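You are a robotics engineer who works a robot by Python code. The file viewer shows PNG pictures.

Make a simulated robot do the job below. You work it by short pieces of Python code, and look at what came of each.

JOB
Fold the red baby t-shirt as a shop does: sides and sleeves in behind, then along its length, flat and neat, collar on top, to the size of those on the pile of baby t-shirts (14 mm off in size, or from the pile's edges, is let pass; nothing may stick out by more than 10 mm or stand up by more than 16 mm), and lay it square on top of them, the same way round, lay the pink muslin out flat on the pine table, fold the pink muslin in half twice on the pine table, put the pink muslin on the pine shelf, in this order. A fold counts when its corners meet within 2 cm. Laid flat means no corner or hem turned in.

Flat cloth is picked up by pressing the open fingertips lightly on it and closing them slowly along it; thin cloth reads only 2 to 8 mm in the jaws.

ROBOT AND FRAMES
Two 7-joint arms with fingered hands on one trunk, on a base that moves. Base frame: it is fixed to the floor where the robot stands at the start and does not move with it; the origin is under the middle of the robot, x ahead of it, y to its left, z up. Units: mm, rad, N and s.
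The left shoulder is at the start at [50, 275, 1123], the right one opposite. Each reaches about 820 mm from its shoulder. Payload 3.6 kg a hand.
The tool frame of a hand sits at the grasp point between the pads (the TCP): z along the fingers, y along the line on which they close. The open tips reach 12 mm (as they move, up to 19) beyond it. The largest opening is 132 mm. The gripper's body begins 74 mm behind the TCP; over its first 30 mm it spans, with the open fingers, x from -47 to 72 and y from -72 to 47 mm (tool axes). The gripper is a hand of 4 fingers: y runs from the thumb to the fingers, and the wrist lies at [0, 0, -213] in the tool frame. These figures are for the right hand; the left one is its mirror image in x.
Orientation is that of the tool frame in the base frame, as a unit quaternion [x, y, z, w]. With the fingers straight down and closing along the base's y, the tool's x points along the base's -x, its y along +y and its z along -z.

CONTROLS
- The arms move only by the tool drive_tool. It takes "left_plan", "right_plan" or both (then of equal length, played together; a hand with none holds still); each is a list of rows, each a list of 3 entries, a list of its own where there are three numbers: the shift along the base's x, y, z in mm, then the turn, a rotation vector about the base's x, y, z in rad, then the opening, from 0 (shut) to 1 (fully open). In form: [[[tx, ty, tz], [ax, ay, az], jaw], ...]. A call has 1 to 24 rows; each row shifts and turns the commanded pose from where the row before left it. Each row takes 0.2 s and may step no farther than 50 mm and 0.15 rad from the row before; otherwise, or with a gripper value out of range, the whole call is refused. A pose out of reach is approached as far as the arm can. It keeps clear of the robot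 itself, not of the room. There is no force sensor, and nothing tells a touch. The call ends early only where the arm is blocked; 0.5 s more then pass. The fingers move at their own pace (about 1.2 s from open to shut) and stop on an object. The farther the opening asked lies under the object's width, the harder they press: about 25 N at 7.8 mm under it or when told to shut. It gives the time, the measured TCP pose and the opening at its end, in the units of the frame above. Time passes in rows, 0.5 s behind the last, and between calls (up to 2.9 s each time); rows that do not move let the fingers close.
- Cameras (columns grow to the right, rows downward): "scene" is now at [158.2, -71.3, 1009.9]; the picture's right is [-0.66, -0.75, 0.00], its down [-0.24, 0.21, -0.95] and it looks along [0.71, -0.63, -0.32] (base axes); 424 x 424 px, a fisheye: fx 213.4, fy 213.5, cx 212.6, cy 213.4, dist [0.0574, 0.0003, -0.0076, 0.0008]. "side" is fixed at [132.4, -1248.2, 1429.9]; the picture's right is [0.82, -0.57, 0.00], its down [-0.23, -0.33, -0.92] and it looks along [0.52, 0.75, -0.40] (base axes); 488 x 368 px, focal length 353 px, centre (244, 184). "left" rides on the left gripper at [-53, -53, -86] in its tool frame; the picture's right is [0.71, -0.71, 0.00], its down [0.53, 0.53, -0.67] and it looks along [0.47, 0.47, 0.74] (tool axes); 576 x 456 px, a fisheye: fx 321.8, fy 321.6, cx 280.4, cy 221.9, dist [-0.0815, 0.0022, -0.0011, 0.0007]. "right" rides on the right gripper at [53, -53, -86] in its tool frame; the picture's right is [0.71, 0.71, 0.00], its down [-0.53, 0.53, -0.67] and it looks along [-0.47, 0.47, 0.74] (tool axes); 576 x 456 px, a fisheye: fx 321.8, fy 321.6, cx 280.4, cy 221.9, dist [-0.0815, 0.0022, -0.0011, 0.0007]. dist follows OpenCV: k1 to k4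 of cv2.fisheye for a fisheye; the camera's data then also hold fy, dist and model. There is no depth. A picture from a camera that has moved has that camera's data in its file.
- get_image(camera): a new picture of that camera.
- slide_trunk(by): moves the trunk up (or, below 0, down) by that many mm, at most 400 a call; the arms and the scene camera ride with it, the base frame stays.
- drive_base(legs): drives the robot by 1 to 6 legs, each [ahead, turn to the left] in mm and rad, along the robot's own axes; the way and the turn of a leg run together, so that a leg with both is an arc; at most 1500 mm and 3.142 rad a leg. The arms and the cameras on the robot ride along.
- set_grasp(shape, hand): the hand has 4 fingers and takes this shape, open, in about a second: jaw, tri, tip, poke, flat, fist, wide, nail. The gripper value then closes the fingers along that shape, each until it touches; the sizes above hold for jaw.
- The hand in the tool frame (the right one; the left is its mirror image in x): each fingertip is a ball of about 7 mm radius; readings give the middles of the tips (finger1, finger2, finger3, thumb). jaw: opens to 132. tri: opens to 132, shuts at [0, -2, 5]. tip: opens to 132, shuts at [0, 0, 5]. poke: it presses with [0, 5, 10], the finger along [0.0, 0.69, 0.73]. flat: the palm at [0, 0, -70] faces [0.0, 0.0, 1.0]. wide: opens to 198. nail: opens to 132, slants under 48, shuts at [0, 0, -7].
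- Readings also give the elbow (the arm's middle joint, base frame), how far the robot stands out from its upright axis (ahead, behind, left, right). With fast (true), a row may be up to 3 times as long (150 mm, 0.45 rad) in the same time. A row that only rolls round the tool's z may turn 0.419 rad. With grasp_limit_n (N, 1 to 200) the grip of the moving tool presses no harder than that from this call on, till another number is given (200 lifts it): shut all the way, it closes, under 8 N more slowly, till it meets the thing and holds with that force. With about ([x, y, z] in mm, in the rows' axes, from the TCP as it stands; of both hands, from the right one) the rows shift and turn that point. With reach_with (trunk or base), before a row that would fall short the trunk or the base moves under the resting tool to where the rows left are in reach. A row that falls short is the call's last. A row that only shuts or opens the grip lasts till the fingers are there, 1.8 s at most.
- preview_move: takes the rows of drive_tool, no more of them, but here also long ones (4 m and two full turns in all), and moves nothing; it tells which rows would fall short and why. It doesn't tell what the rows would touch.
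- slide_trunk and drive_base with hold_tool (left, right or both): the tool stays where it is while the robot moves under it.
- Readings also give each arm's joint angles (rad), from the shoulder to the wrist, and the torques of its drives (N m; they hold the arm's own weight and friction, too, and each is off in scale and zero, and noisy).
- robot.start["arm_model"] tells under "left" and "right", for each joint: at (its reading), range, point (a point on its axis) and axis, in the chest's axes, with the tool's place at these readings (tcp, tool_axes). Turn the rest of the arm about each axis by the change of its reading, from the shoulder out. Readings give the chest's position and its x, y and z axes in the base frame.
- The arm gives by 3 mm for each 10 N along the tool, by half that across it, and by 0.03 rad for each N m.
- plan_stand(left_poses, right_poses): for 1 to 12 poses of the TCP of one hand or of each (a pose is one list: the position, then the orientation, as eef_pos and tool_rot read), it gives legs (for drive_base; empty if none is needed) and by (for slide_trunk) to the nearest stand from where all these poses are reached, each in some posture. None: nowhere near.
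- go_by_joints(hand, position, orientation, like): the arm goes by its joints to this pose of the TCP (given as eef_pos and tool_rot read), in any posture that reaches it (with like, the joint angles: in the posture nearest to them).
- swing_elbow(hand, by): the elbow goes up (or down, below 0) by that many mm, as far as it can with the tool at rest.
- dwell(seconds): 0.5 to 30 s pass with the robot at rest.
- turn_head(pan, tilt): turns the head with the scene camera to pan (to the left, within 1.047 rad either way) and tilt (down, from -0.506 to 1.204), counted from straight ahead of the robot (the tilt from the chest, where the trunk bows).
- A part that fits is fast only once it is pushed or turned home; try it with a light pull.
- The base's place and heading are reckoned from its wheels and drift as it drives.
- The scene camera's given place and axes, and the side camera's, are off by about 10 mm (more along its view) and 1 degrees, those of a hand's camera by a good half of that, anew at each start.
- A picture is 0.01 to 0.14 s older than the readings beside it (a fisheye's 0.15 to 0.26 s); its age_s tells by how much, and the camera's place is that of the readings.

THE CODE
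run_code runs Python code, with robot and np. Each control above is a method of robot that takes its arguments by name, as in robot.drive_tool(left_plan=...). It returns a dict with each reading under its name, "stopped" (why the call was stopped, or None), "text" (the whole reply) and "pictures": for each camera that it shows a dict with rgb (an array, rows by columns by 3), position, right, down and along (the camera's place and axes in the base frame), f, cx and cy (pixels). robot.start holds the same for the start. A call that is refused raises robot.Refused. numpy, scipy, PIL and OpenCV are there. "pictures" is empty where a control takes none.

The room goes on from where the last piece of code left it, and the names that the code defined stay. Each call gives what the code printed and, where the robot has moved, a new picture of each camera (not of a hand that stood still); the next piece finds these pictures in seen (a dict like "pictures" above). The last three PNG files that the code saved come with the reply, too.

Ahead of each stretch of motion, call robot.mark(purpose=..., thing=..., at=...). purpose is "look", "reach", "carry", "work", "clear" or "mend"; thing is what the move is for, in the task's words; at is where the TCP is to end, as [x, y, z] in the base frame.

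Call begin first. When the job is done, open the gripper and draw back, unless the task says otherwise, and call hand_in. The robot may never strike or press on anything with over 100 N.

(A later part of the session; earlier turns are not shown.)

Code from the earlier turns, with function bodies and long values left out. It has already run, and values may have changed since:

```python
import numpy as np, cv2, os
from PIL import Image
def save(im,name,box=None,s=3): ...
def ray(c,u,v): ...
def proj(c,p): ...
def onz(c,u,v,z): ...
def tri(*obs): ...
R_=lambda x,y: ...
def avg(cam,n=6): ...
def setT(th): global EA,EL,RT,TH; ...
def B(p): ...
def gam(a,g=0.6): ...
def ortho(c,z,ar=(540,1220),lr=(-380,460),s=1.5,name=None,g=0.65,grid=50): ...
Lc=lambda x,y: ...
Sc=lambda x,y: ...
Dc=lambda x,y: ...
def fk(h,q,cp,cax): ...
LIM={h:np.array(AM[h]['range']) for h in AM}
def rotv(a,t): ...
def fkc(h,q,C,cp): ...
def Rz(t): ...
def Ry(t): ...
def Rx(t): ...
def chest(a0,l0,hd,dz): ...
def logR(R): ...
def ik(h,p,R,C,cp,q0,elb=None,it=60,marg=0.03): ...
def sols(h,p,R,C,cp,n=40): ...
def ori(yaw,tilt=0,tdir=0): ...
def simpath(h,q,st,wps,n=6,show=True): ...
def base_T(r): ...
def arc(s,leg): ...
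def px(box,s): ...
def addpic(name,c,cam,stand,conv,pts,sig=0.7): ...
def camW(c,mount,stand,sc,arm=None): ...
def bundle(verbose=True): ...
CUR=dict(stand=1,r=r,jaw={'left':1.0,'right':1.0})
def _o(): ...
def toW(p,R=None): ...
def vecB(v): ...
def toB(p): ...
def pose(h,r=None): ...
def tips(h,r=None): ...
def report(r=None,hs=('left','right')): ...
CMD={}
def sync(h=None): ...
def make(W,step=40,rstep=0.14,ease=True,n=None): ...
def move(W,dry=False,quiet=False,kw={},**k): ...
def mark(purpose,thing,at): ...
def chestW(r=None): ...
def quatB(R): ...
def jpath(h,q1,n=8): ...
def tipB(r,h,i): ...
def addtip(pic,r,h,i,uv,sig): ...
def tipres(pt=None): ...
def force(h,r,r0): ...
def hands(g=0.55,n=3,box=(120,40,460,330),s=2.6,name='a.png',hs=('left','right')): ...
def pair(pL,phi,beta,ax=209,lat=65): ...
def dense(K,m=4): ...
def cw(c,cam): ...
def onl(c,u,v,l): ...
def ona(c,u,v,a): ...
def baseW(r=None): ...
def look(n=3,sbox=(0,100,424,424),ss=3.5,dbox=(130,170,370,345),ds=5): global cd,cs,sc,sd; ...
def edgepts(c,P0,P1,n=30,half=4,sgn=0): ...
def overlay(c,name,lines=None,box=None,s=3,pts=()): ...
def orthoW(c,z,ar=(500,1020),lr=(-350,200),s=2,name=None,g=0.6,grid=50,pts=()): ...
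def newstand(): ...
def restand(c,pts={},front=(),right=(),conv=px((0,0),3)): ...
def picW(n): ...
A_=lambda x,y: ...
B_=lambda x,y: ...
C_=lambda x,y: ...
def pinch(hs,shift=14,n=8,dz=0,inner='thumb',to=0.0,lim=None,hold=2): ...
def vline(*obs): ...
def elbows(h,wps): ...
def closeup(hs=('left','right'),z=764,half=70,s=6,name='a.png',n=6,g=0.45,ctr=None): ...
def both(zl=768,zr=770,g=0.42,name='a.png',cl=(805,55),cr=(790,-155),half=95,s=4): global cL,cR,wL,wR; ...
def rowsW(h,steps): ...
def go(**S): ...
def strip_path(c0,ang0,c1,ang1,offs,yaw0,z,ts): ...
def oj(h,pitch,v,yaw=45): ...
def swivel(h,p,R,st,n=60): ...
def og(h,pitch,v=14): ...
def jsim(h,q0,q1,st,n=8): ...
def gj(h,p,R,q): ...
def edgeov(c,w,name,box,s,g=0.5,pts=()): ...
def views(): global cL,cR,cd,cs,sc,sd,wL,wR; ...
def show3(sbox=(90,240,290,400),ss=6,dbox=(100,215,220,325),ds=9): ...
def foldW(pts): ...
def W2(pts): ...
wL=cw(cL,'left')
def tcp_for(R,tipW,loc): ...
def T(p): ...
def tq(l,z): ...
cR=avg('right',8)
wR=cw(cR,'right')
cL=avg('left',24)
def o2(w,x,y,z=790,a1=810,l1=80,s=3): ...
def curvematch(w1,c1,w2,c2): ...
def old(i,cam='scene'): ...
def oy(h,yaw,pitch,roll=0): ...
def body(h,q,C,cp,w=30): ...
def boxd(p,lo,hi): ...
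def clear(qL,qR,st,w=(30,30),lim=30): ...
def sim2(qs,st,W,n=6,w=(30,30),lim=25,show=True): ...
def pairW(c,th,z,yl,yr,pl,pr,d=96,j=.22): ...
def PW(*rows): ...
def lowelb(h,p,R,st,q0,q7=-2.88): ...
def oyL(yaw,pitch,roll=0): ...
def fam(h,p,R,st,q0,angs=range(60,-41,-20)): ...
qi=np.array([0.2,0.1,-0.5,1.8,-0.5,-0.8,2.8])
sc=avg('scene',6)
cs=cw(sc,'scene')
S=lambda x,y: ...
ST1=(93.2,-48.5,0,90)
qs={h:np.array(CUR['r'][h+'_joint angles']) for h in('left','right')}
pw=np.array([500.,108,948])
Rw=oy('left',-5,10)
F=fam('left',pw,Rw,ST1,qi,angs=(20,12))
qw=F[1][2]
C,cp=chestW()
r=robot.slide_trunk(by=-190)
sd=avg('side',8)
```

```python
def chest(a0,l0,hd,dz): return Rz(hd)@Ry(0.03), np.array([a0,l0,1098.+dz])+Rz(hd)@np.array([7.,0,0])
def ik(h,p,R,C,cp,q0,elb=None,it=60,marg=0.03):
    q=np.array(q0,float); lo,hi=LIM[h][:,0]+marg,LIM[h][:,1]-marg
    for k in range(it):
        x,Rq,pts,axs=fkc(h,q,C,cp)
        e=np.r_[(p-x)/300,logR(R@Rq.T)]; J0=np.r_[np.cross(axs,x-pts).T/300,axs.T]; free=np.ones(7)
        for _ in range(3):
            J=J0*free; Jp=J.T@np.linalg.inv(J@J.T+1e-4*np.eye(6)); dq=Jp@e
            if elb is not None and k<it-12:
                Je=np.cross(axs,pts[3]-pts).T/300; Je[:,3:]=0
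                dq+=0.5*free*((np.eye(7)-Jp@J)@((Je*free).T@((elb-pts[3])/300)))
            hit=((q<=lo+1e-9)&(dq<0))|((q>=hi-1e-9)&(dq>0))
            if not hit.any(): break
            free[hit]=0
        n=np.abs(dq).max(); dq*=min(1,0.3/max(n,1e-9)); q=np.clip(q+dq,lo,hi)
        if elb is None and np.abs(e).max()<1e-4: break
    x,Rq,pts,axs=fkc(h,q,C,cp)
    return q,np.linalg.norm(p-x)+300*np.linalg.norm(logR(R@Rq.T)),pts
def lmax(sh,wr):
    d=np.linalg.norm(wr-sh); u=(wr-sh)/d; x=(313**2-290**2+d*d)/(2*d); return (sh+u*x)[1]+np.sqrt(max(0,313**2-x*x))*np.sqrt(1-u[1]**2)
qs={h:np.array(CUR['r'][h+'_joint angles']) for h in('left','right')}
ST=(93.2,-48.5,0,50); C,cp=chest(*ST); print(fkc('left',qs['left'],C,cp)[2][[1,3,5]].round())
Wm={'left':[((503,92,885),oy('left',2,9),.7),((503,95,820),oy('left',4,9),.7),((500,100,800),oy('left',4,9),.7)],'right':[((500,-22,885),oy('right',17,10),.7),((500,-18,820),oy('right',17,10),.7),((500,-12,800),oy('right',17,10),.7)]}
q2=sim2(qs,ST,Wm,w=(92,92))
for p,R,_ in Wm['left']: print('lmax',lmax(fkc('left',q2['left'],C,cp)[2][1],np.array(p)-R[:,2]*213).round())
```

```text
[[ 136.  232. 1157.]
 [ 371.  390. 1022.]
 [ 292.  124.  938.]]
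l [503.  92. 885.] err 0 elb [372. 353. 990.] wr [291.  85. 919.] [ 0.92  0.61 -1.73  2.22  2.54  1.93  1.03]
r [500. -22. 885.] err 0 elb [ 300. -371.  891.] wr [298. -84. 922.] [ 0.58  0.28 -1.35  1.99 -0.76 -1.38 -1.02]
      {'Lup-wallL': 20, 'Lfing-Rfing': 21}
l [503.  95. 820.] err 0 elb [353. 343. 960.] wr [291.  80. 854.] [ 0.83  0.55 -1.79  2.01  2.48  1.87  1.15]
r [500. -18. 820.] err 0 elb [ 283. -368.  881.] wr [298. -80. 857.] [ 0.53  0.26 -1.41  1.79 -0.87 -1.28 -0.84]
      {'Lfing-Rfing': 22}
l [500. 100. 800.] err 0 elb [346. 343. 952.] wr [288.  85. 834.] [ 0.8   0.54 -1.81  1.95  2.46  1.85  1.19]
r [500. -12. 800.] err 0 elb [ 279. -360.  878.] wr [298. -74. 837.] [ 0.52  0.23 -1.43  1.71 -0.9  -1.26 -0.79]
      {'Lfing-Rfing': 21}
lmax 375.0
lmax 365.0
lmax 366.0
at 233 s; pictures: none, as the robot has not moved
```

```python
mark('mend','red baby t-shirt',(500,100,795))
r=move({'left':[((502,94,890),oy('left',3,9),.7),((502,96,840),oy('left',8,9),.7),((500,100,795),oy('left',8,9),.7)],'right':[((500,-20,890),oy('right',18,10),.7),((500,-19,840),oy('right',20,10),.7),((500,-14,795),oy('right',20,10),.7)]},step=35)
C,cp=chestW(); pts=fkc('left',np.array(r['left_joint angles']),C,cp)[2]; print('lmax',lmax(pts[1],pts[5]),r['stands out'],baseW())
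```

```text
t 234.8 stopped None
left tcp [499.8  99.6 794.9] z [ 0.98  0.13 -0.16] y [-0.21  0.68 -0.7 ] w 91.8 elb [272. 351. 900.] q [ 0.5   0.52 -1.48  1.91  2.25  1.66  0.96]
    tips [[-0.1, 53.4, 5.6], [0.1, -52.2, 6.0]] tq [ 6.66  1.39  2.69  3.29 -0.66  0.1   0.06]
right tcp [500.4 -15.1 795.4] z [ 0.93  0.33 -0.18] y [-0.36  0.62 -0.7 ] w 90.3 elb [ 284. -372.  880.] q [ 0.53  0.27 -1.43  1.72 -0.89 -1.2  -0.78]
    tips [[-0.2, 52.0, 4.8], [-0.2, -53.6, 5.2]] tq [ 7.63 -2.69  4.23  3.49 -0.45  0.13 -0.13]
lmax 352.10365551870245 [440.0, 260.0, 460.0, 370.0] [ 93.73 -48.55   0.01]
at 235 s; pictures: scene, right, left, side
```

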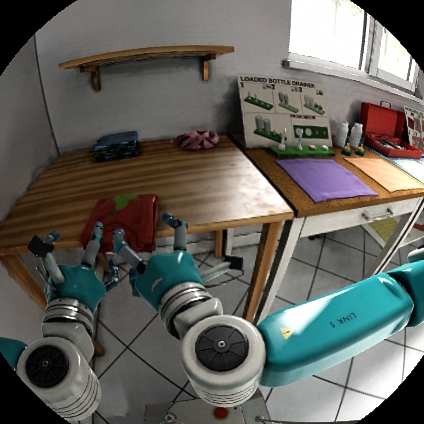

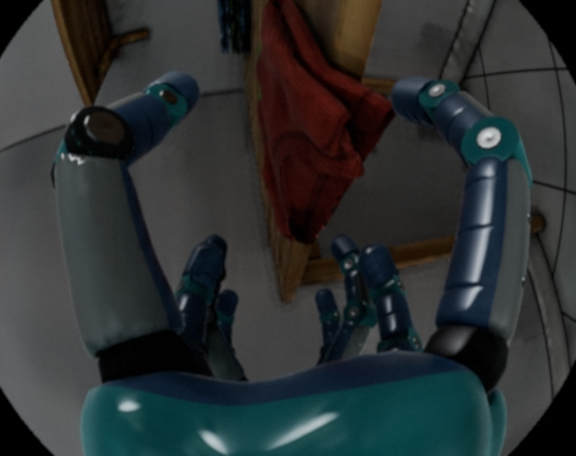

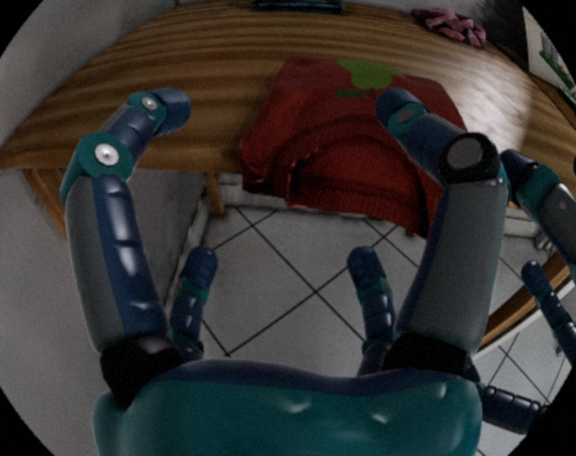

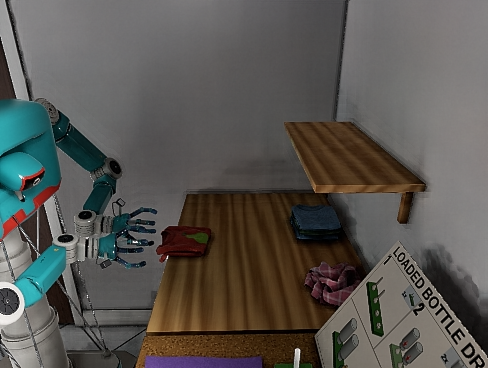

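```python
mark('reach','red baby t-shirt',(500,100,755))
r=robot.slide_trunk(by=-40); CUR['r']=r; sync(); report(); print(chestW(),baseW(),r['robot x, y, heading'])
views(); edgeov(cL,wL,'a.png',(100,0,500,330),3.4,0.5); edgeov(cR,wR,'b.png',(140,0,540,330),3.4,0.5); overlay(cs,'c.png')
```

```text
t 235.9 stopped None
left tcp [499.8  99.8 755.2] z [ 0.98  0.14 -0.16] y [-0.21  0.68 -0.7 ] w 91.8 elb [103. 290. 801.] q [-0.07  0.26 -0.87  1.9   1.87  1.03  0.62]
    tips [[-0.1, 53.4, 5.6], [0.1, -52.2, 6.0]] tq [ 2.8  -0.94  0.06  4.09 -0.65 -0.08  0.08]
right tcp [501.  -14.9 756. ] z [ 0.93  0.34 -0.17] y [-0.36  0.62 -0.7 ] w 90.3 elb [ 205. -358.  806.] q [ 0.26  0.18 -1.16  1.72 -1.05 -0.93 -0.99]
    tips [[-0.2, 52.0, 4.8], [-0.2, -53.6, 5.2]] tq [ 5.46 -3.18  2.33  4.39 -0.61  0.28 -0.04]
(array([[ 1.  , -0.01,  0.05],
       [ 0.01,  1.  ,  0.  ],
       [-0.04, -0.  ,  1.  ]]), array([ 103.75,  -49.17, 1108.3 ])) [ 93.81 -48.5    0.01] [52.2, -91.8, -0.598]
at 236 s; pictures: scene, right, left, side, a.png, b.png, c.png
```

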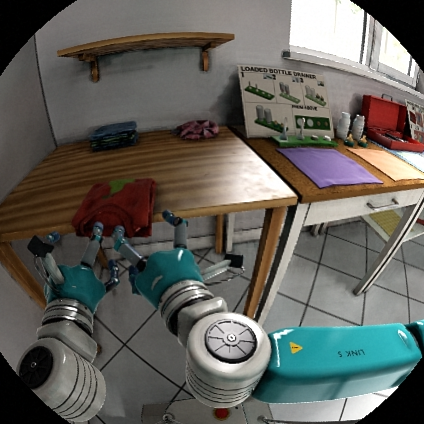

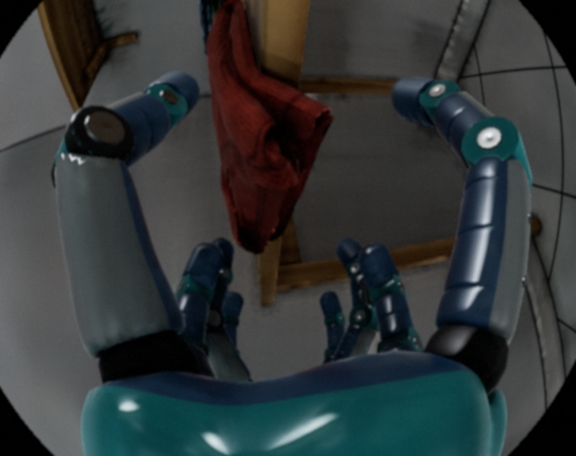

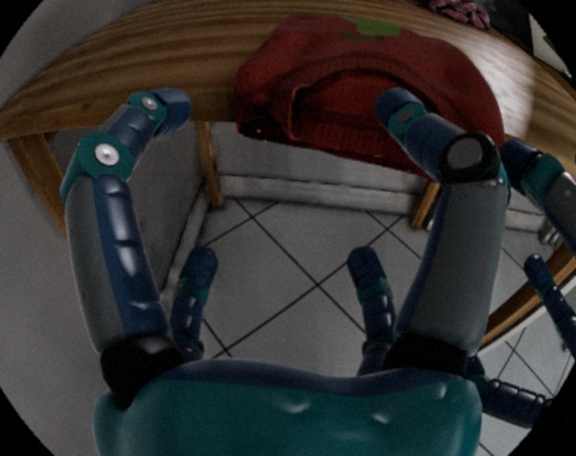

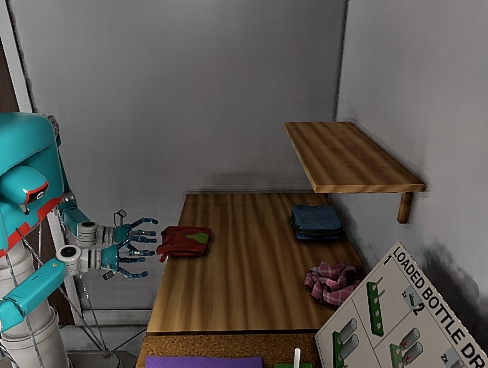

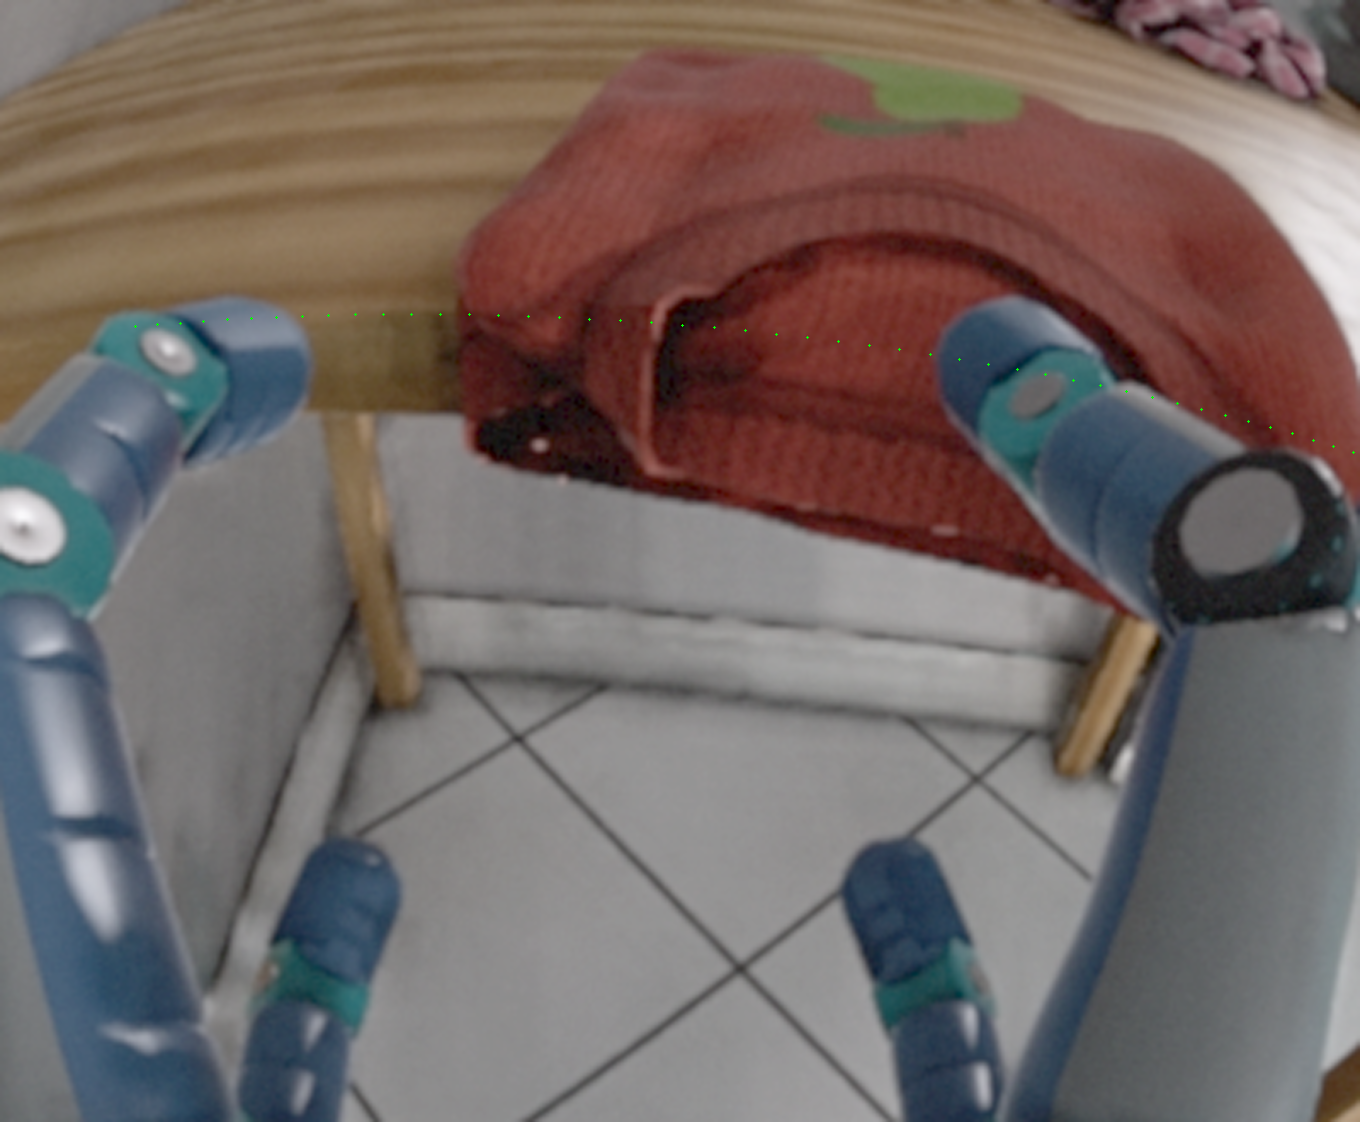

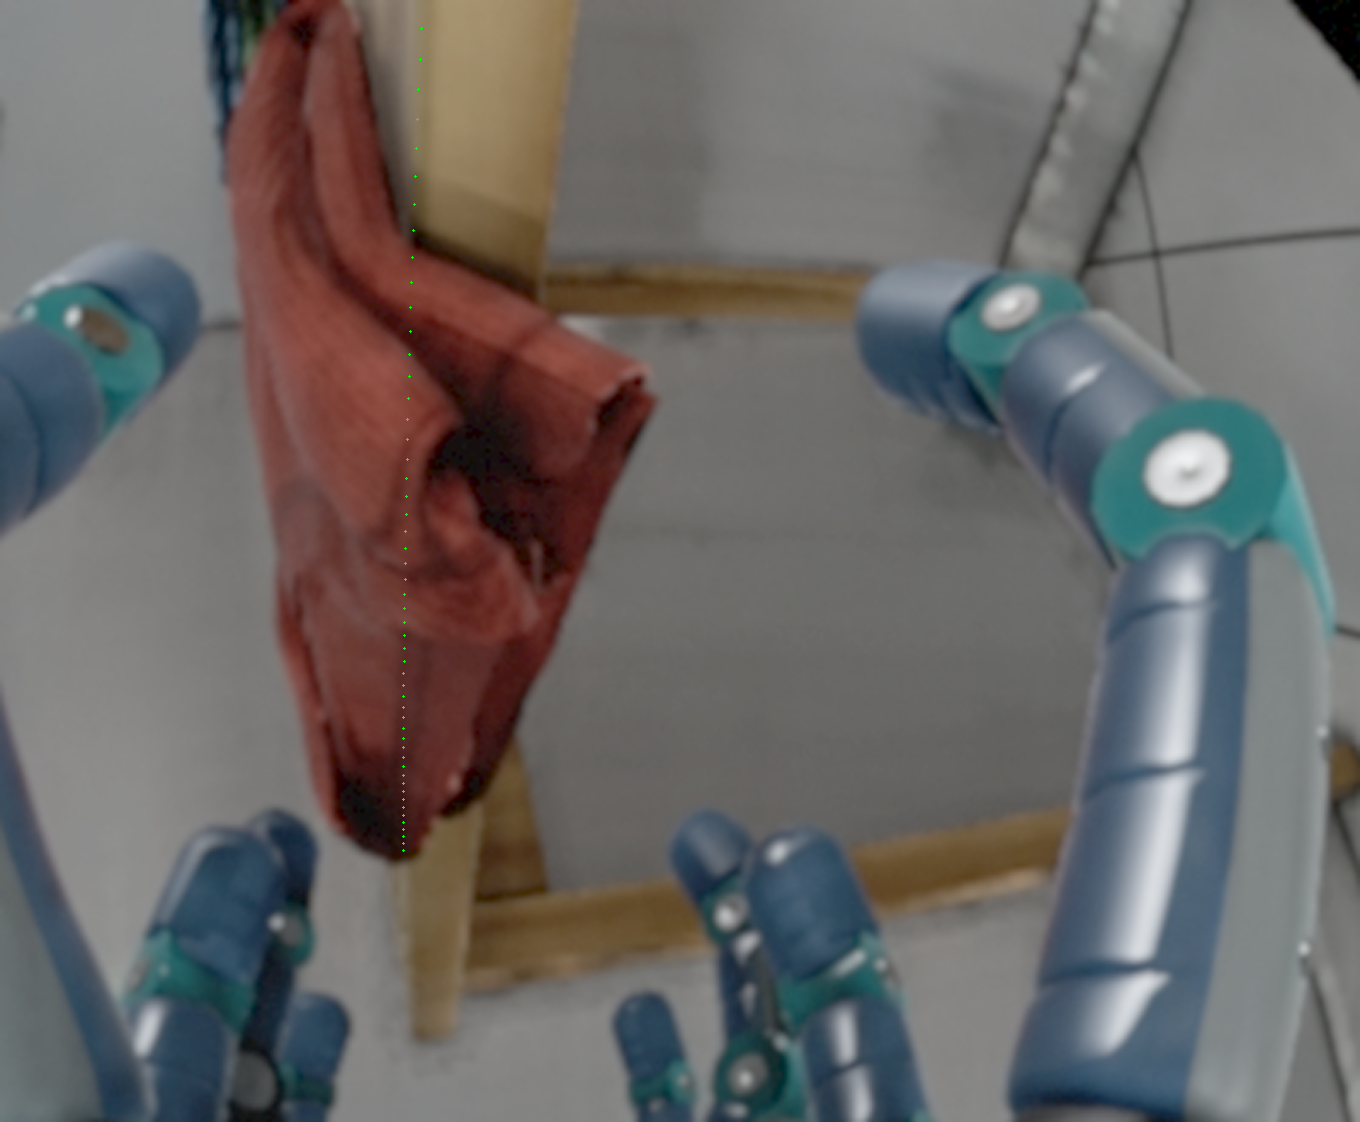

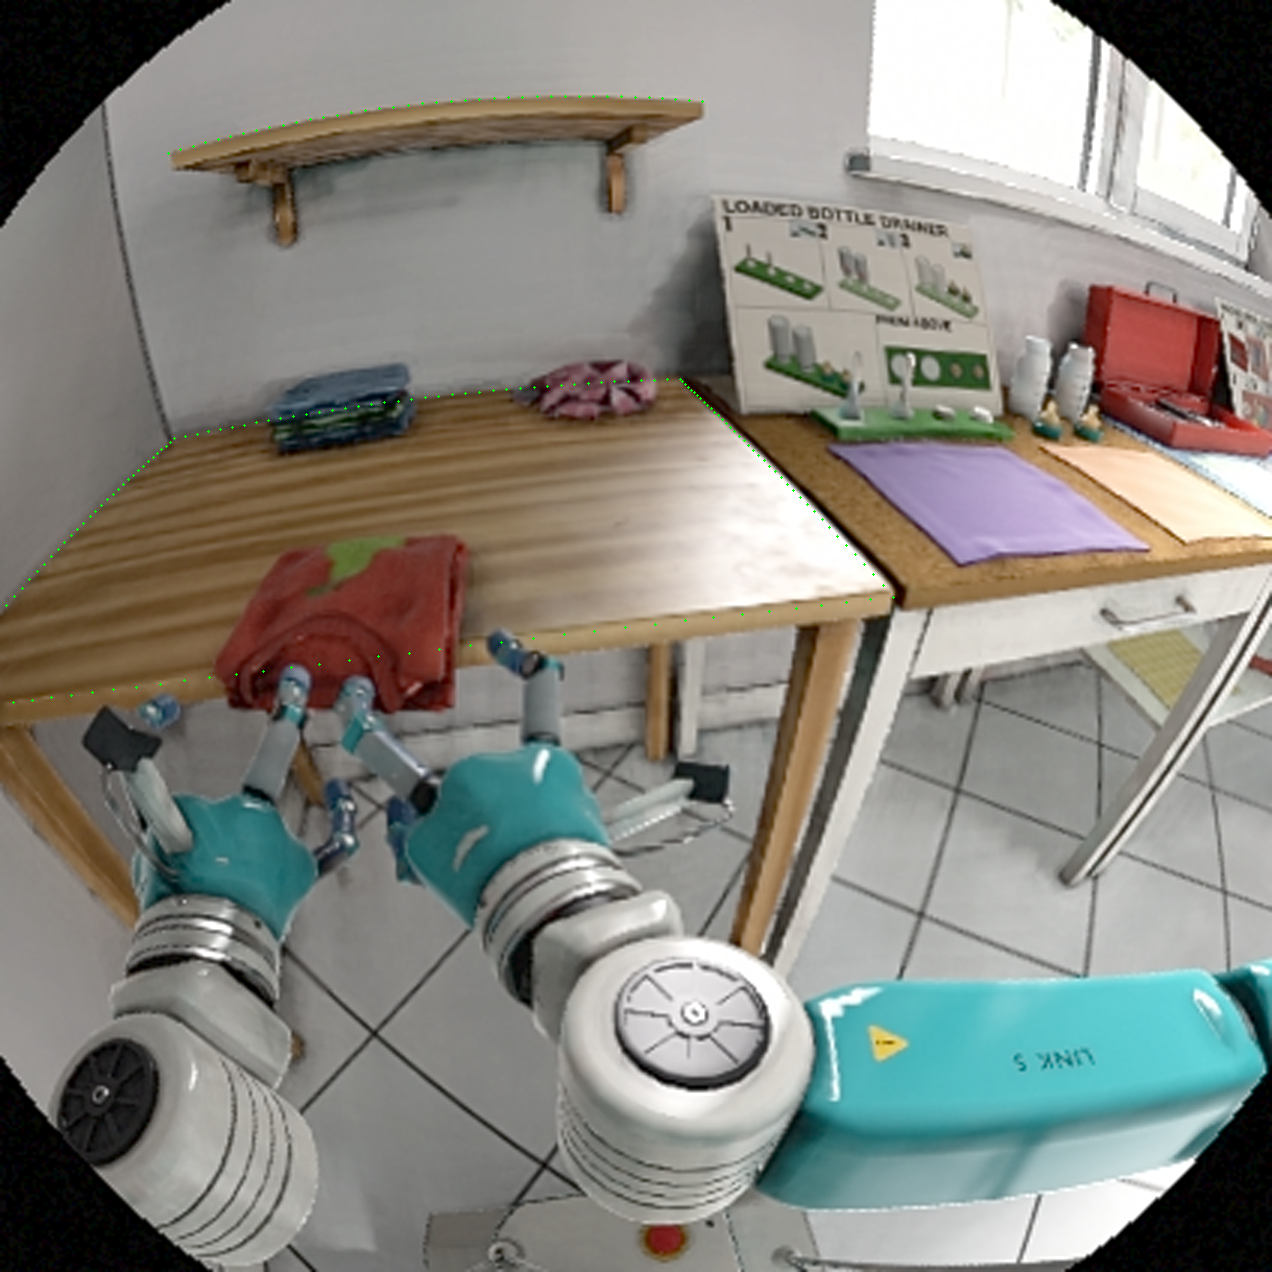

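```python
def alltips(h,r=None):
    r=r or CUR['r']; p,R=pose(h,r); return [p+R@np.array(t) for t in r[h+'_fingertips']]
TP=alltips('left')+alltips('right'); print(np.round(TP,1))
sd=avg('side',10); cd=cw(sd,'side')
i1=edgeov(sc,cs,None,(35,195,195,300),8,0.55,TP); i2=edgeov(sd,cd,None,(115,205,195,290),10,0.55,TP)
Image.fromarray(np.hstack([i1[:840],i2[:840]])).save('a.png')
i1=edgeov(cL,wL,None,(376,70,576,330),4,0.5,TP); i2=edgeov(cR,wR,None,(160,70,430,330),4,0.5,TP)
Image.fromarray(np.hstack([i1,i2])).save('b.png')
PL=px((100,0),3.4); PR=px((140,0),3.4); S=px((0,0),3)
print('hemF',tri((wL,*PL(472,450)),(cs,*S(231,708)),(wR,*PR(450,812))))
print('neckF',tri((wL,*PL(650,470)),(wR,*PR(400,858))))
print('hemN',tri((wR,*PR(645,372)),(cs,*S(453,709))))
print('neckN',tri((wR,*PR(535,625)),(cs,*S(399,711))))
print('shN',tri((wR,*PR(450,425)),(cs,*S(445,683))))
print('edge R',ona(wR,*PR(423,30),576),ona(wR,*PR(573,30),576),'edge L',ona(wL,*PL(400,322),576),ona(wL,*PL(400,412),576))
```

```text
[[505.2 138.4 791.6]
 [494.1 137.1 717. ]
 [504.5  63.1 716.7]
 [516.5  65.  790.8]
 [512.3 -50.7 717.6]
 [486.8  19.2 719.1]
 [498.8  23.6 791.7]
 [525.  -46.4 792.5]]
hemF (array([552.95, 129.57, 750.14]), [1.9, 0.9, 1.1])
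neckF (array([529.84, 100.11, 764.9 ]), [1.5, 1.5])
hemN (array([551.45, -10.39, 730.32]), [0.6, 0.6])
neckN (array([531.71,  18.35, 748.62]), [2.8, 2.8])
shN (array([542.37, -10.82, 759.07]), [0.7, 0.7])
edge R [576.   -53.73 759.25] [576.   -53.91 739.57] edge L [576.   147.31 757.9 ] [576.   149.47 739.1 ]
at 236 s; pictures: b.png
```

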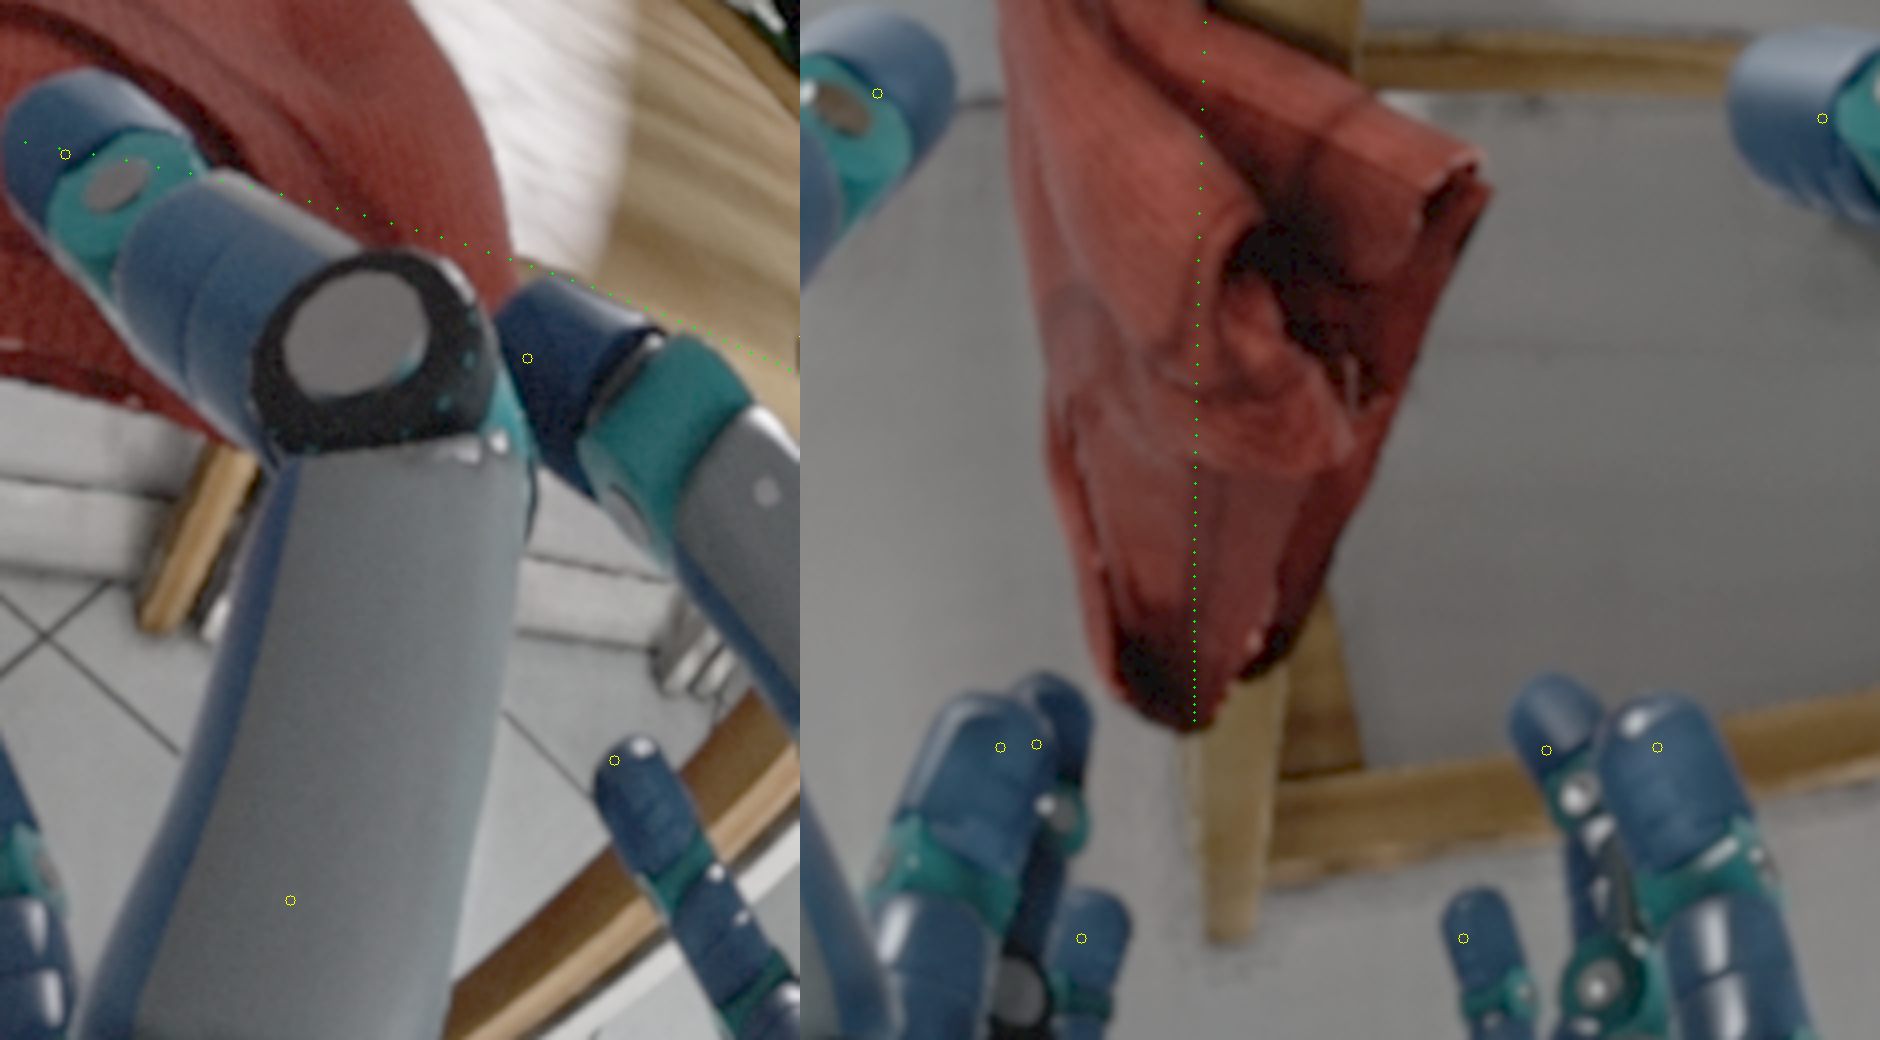

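```python
i1=edgeov(sc,cs,None,(35,195,195,300),8,0.55,TP); i2=edgeov(sd,cd,None,(115,205,195,290),10,0.55,TP)
Image.fromarray(i1).save('d.png'); Image.fromarray(i2).save('c.png')
```

```text
at 236 s; pictures: d.png, c.png
```

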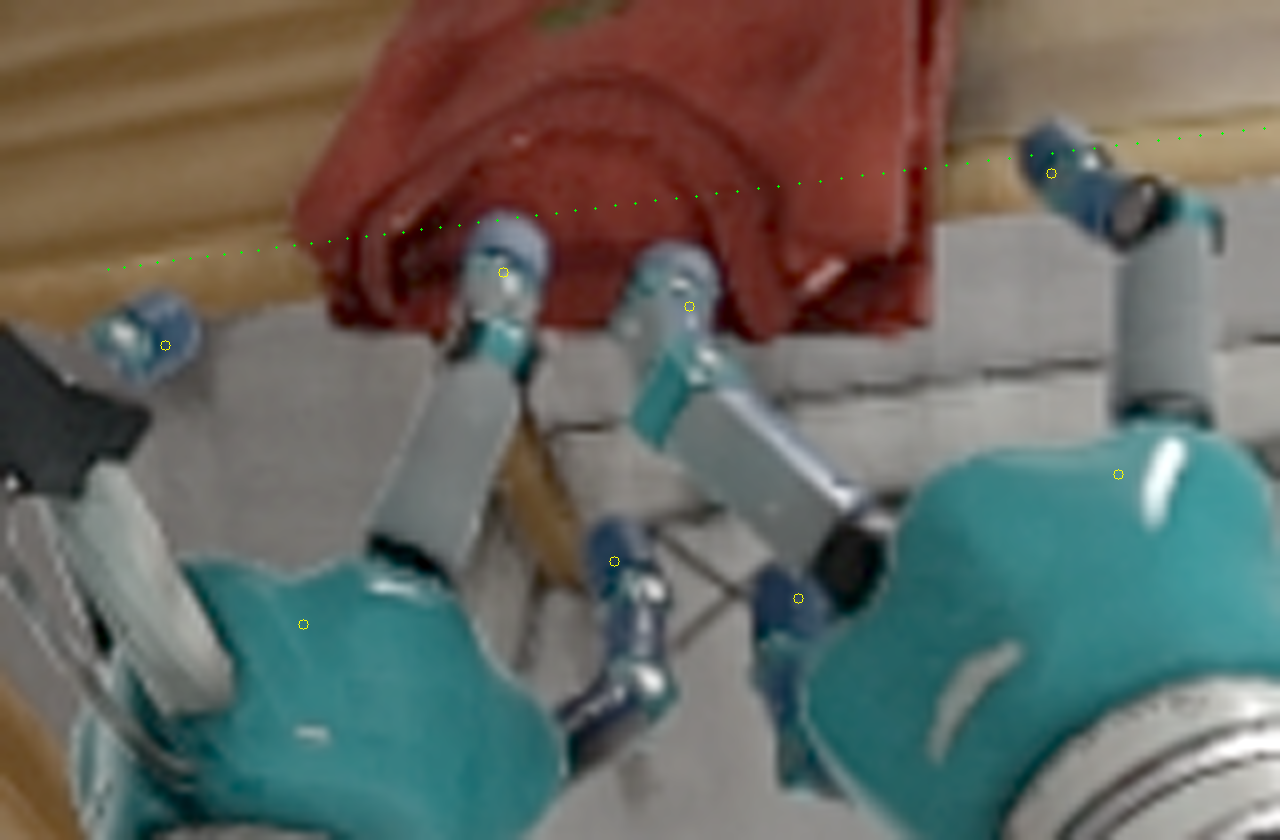

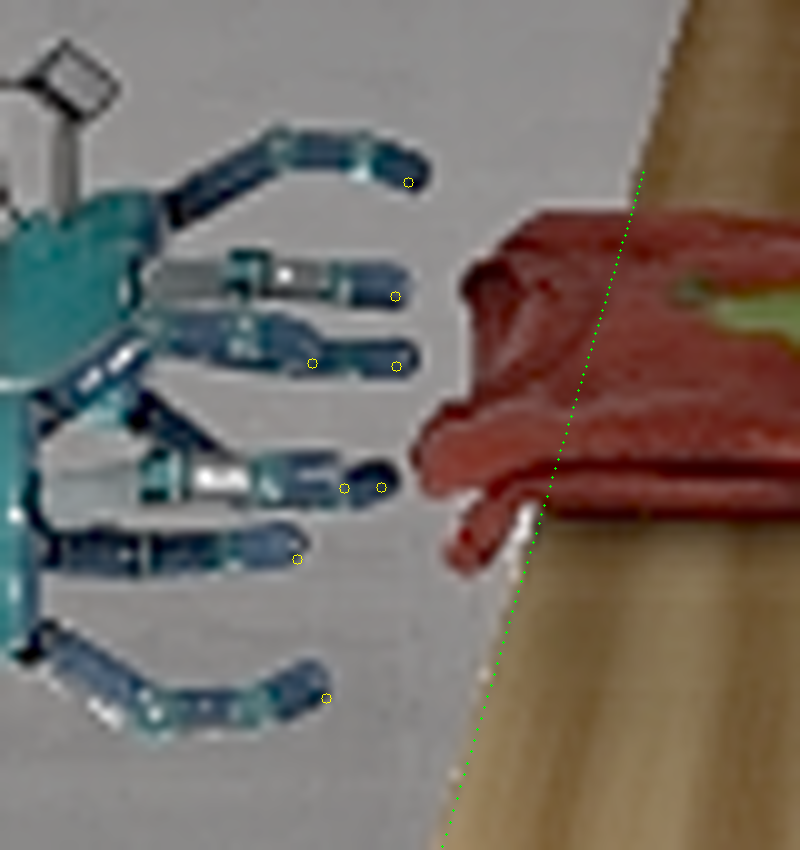

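```python
oR=np.array([4,-2,-3.]); oL=np.array([0,0,-3.])
mark('reach','red baby t-shirt',np.array([566,17,757])+oR)
r=move({'right':[(np.array([520,2,757])+oR,oy('right',12,10),.7),(np.array([545,15,757])+oR,oy('right',5,10),.7),(np.array([566,17,757])+oR,oy('right',3,10),.7)],
        'left':[((502,124,757),oy('left',3,10),.7),((506,131,758),oy('left',0,10),.7),((508,131,758),oy('left',-1,10),.7)]},step=14)
def two(bL=(150,0,576,330),bR=(140,0,480,330),s=2.6,name='a.png'):
    views(); i1=edgeov(cL,wL,None,bL,s,0.5); i2=edgeov(cR,wR,None,bR,s,0.5); Image.fromarray(np.hstack([i1,i2])).save(name)
two(); edgeov(sc,cs,'b.png',(35,170,195,290),8,0.55); edgeov(sd,cd,'c.png',(125,205,215,290),11,0.55)
```

```text
t 238.2 stopped None
right tcp [569.8  15.3 754.1] z [ 0.98  0.05 -0.18] y [-0.16  0.7  -0.7 ] w 90.3 elb [ 272. -268.  836.] q [ 0.52 -0.07 -1.19  1.29 -1.   -1.24 -0.78]
    tips [[-0.2, 52.0, 4.8], [-0.2, -53.6, 5.2]] tq [ 7.65 -4.8   2.81  4.26 -0.49  0.17 -0.07]
left tcp [507.8 131.1 757.8] z [ 0.98 -0.02 -0.17] y [-0.11  0.71 -0.7 ] w 91.8 elb [106. 350. 819.] q [-0.07  0.45 -0.81  2.    2.04  0.87  0.6 ]
    tips [[-0.1, 53.4, 5.6], [0.1, -52.2, 6.0]] tq [ 2.48  0.65  1.49  4.21 -0.5  -0.18  0.04]
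at 238 s; pictures: scene, right, left, side, a.png, b.png, c.png
```

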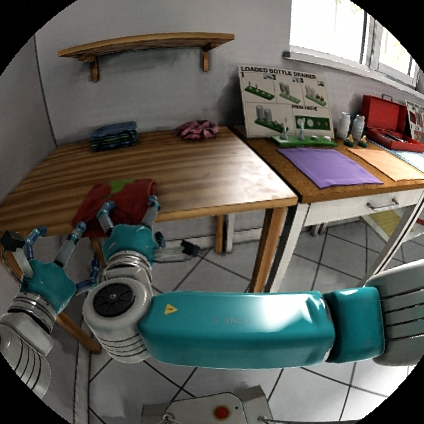

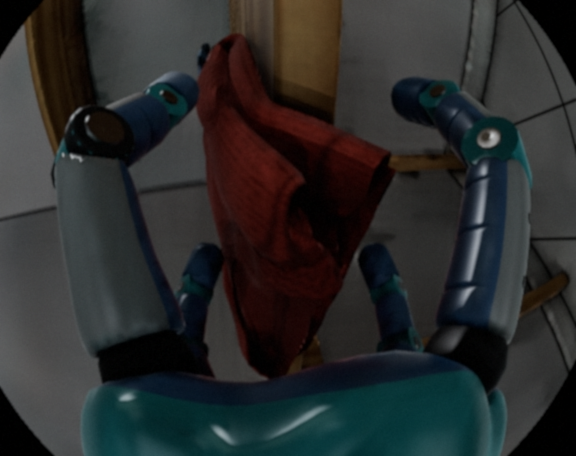

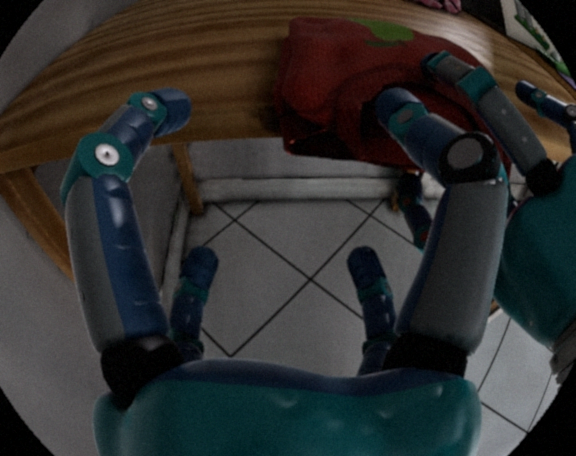

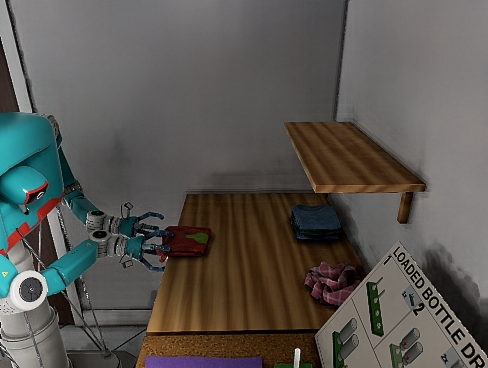

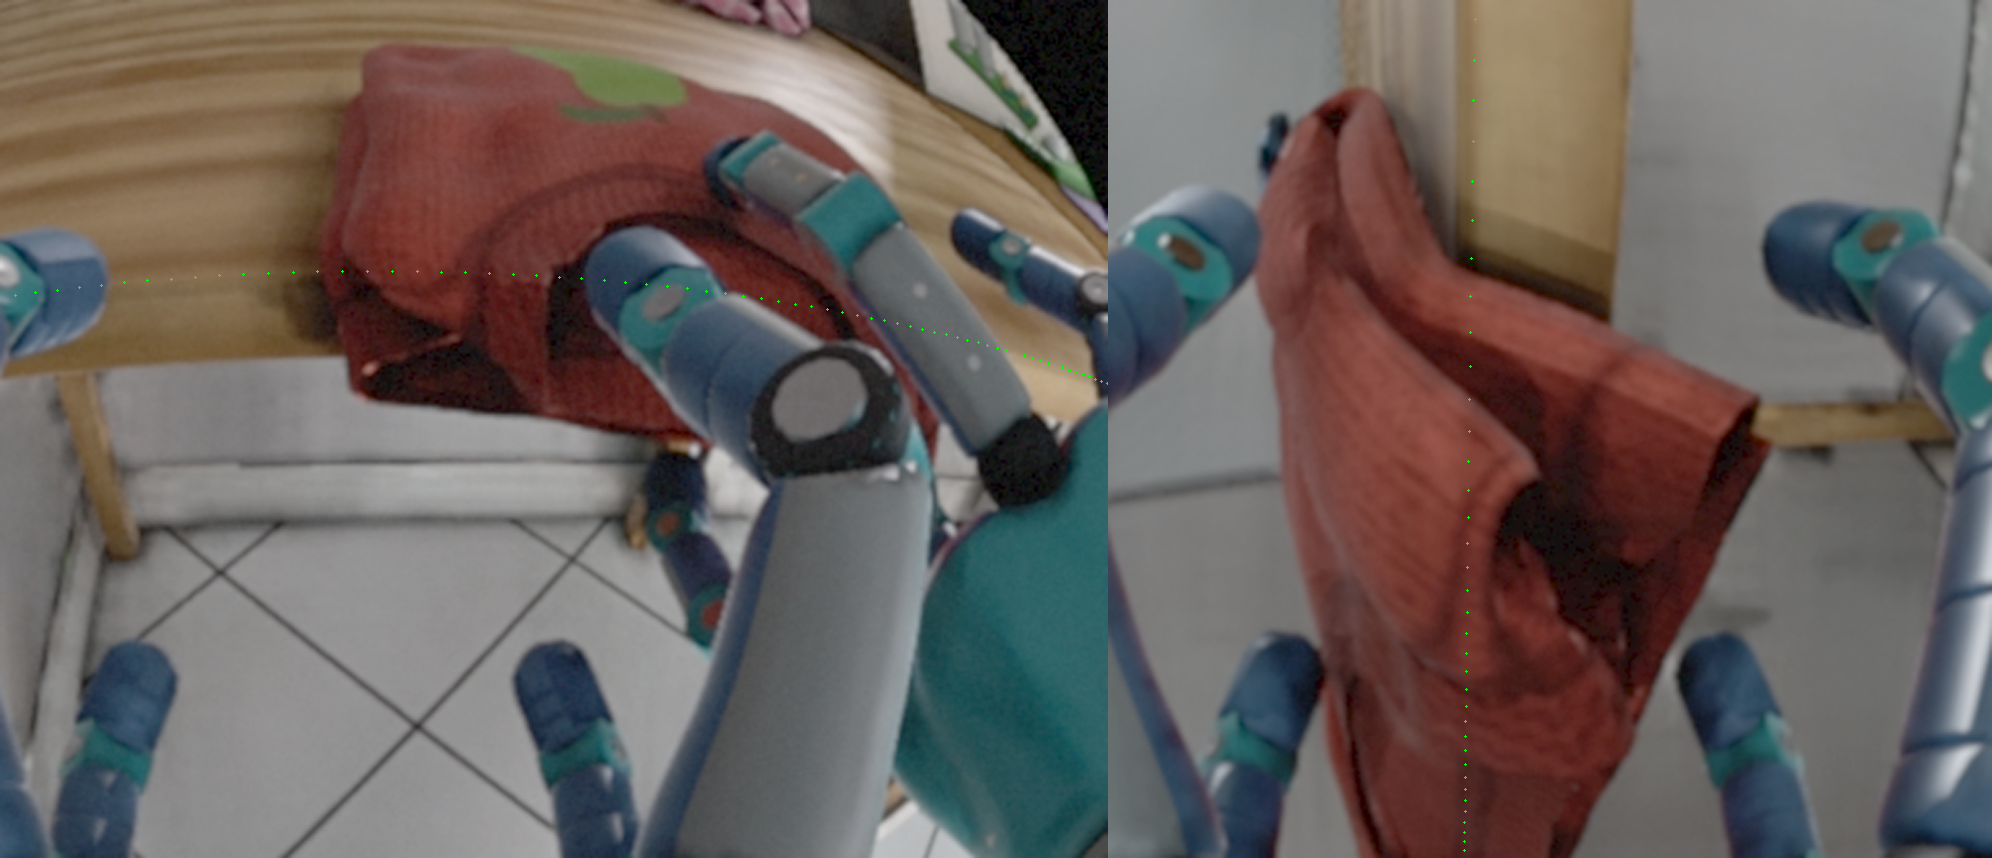

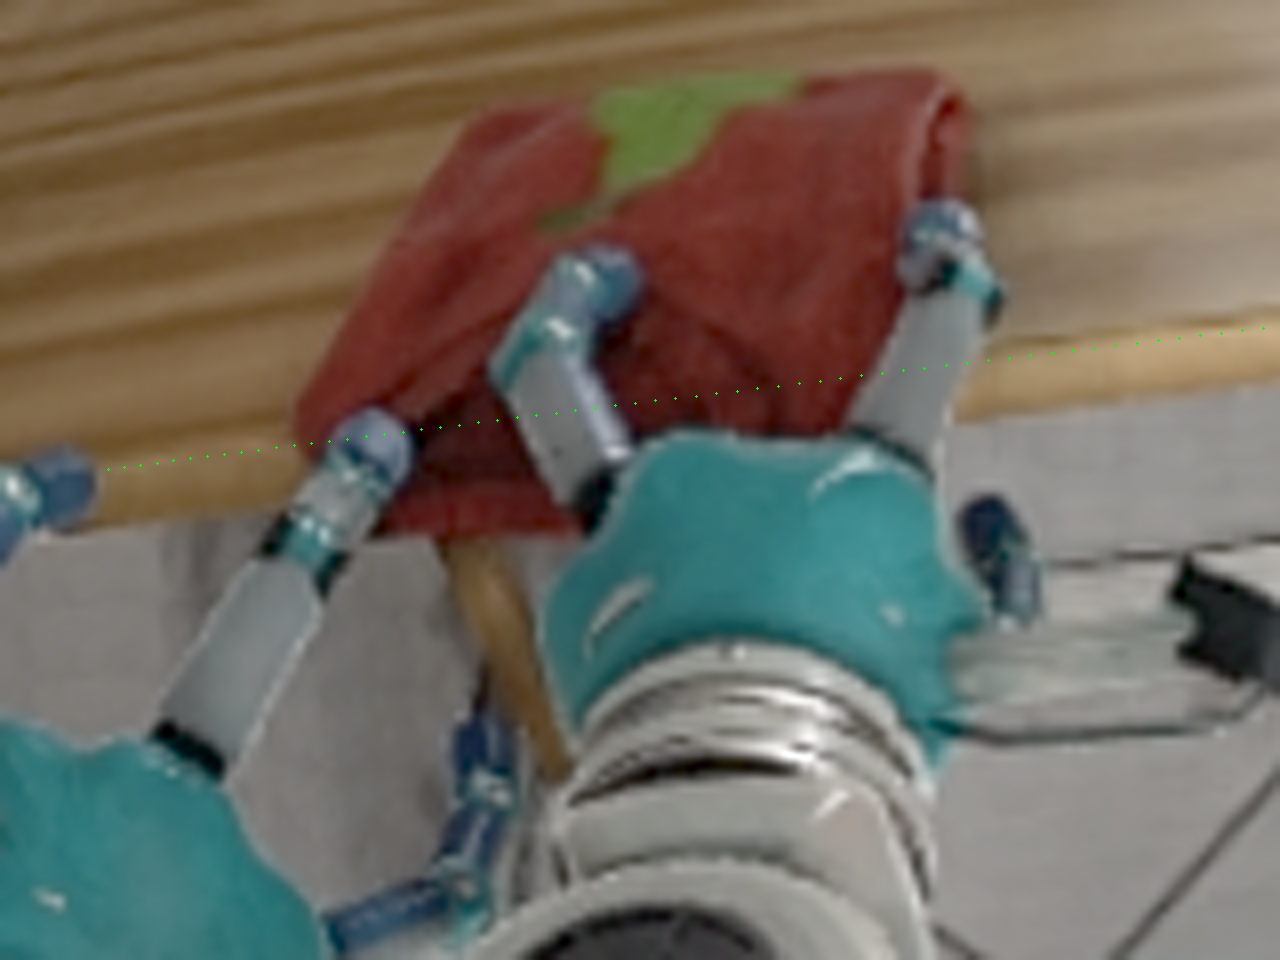

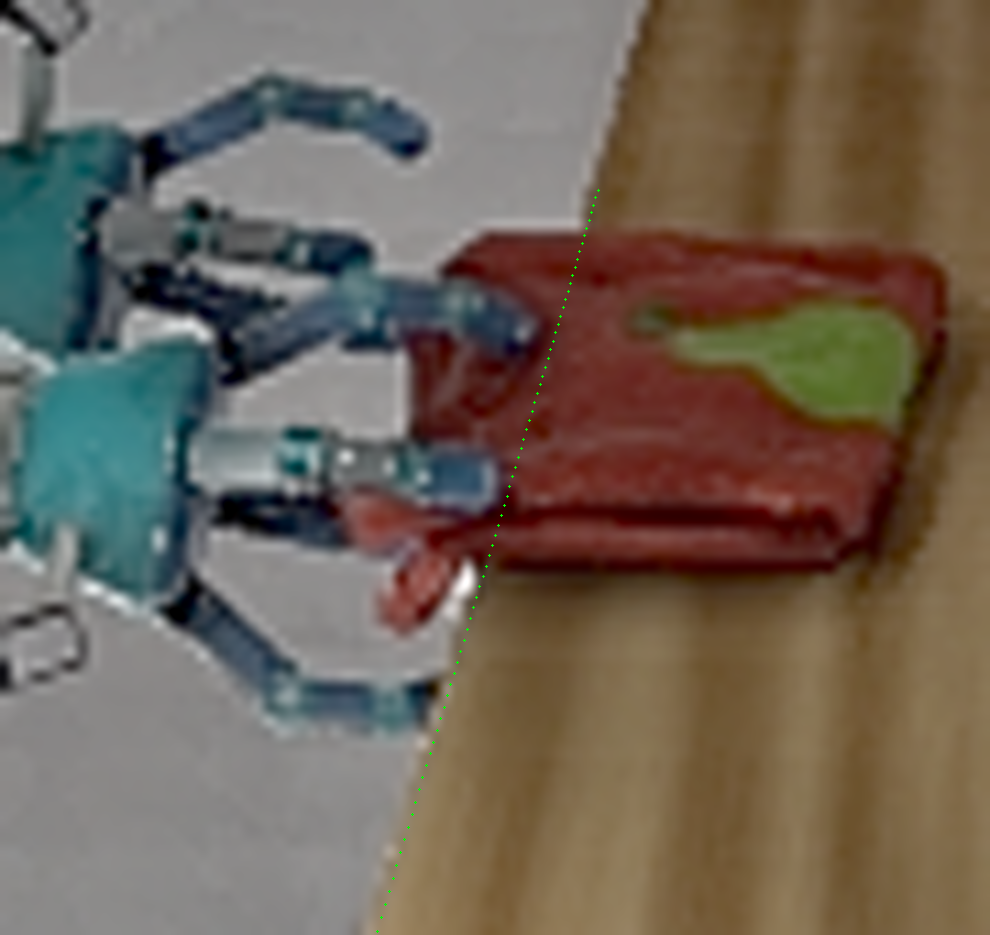

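```python
mark('reach','red baby t-shirt',np.array([557,14,783])+oR)
r0=CUR['r']
pth=[((563.5,17,761),3,10,.7),((563,17,768),3,10,.57),((561,16,776),5,10,.44),((557,15,783),10,11,.35)]
rows=[];p0,R0=CMD['right']
def rawrows(h,lst):
    p0,R0=CMD[h]; rows=[]
    for p,R,j in lst:
        p=np.array(p,float); rows.append([vecB(p-p0).tolist(),vecB(logR(R@R0.T)).tolist(),float(j)]); p0,R0=p,R
    return rows,(p0,R0),j
def raw(kw={},**L):
    o={h:rawrows(h,l) for h,l in L.items()}
    r=robot.drive_tool(**{h+'_plan':v[0] for h,v in o.items()},**kw); CUR['r']=r
    for h,v in o.items(): CMD[h]=v[1]; CUR['jaw'][h]=v[2]
    if r['stopped']: print('STOPPED',r['stopped']); sync()
    report(r,tuple(L)); return r
r=raw(right=[(np.array(p)+oR,oy('right',y,pt),j) for p,y,pt,j in pth]); print(force('right',r,r0))
two(); edgeov(sd,cd,'c.png',(125,205,215,290),11,0.55)
```

```text
t 239.5 stopped None
right tcp [560.2  12.9 780.1] z [ 0.97  0.17 -0.19] y [-0.25  0.67 -0.69] w 52.8 elb [ 275. -301.  833.] q [ 0.51  0.03 -1.19  1.52 -0.91 -1.19 -0.93]
    tips [[-0.1, 31.6, 4.4], [0.0, -33.1, 5.7]] tq [ 7.91 -3.97  3.77  3.94 -0.47  0.29 -0.07]
[-2.51  0.37  0.34]
at 240 s; pictures: scene, right, side, a.png, c.png
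```

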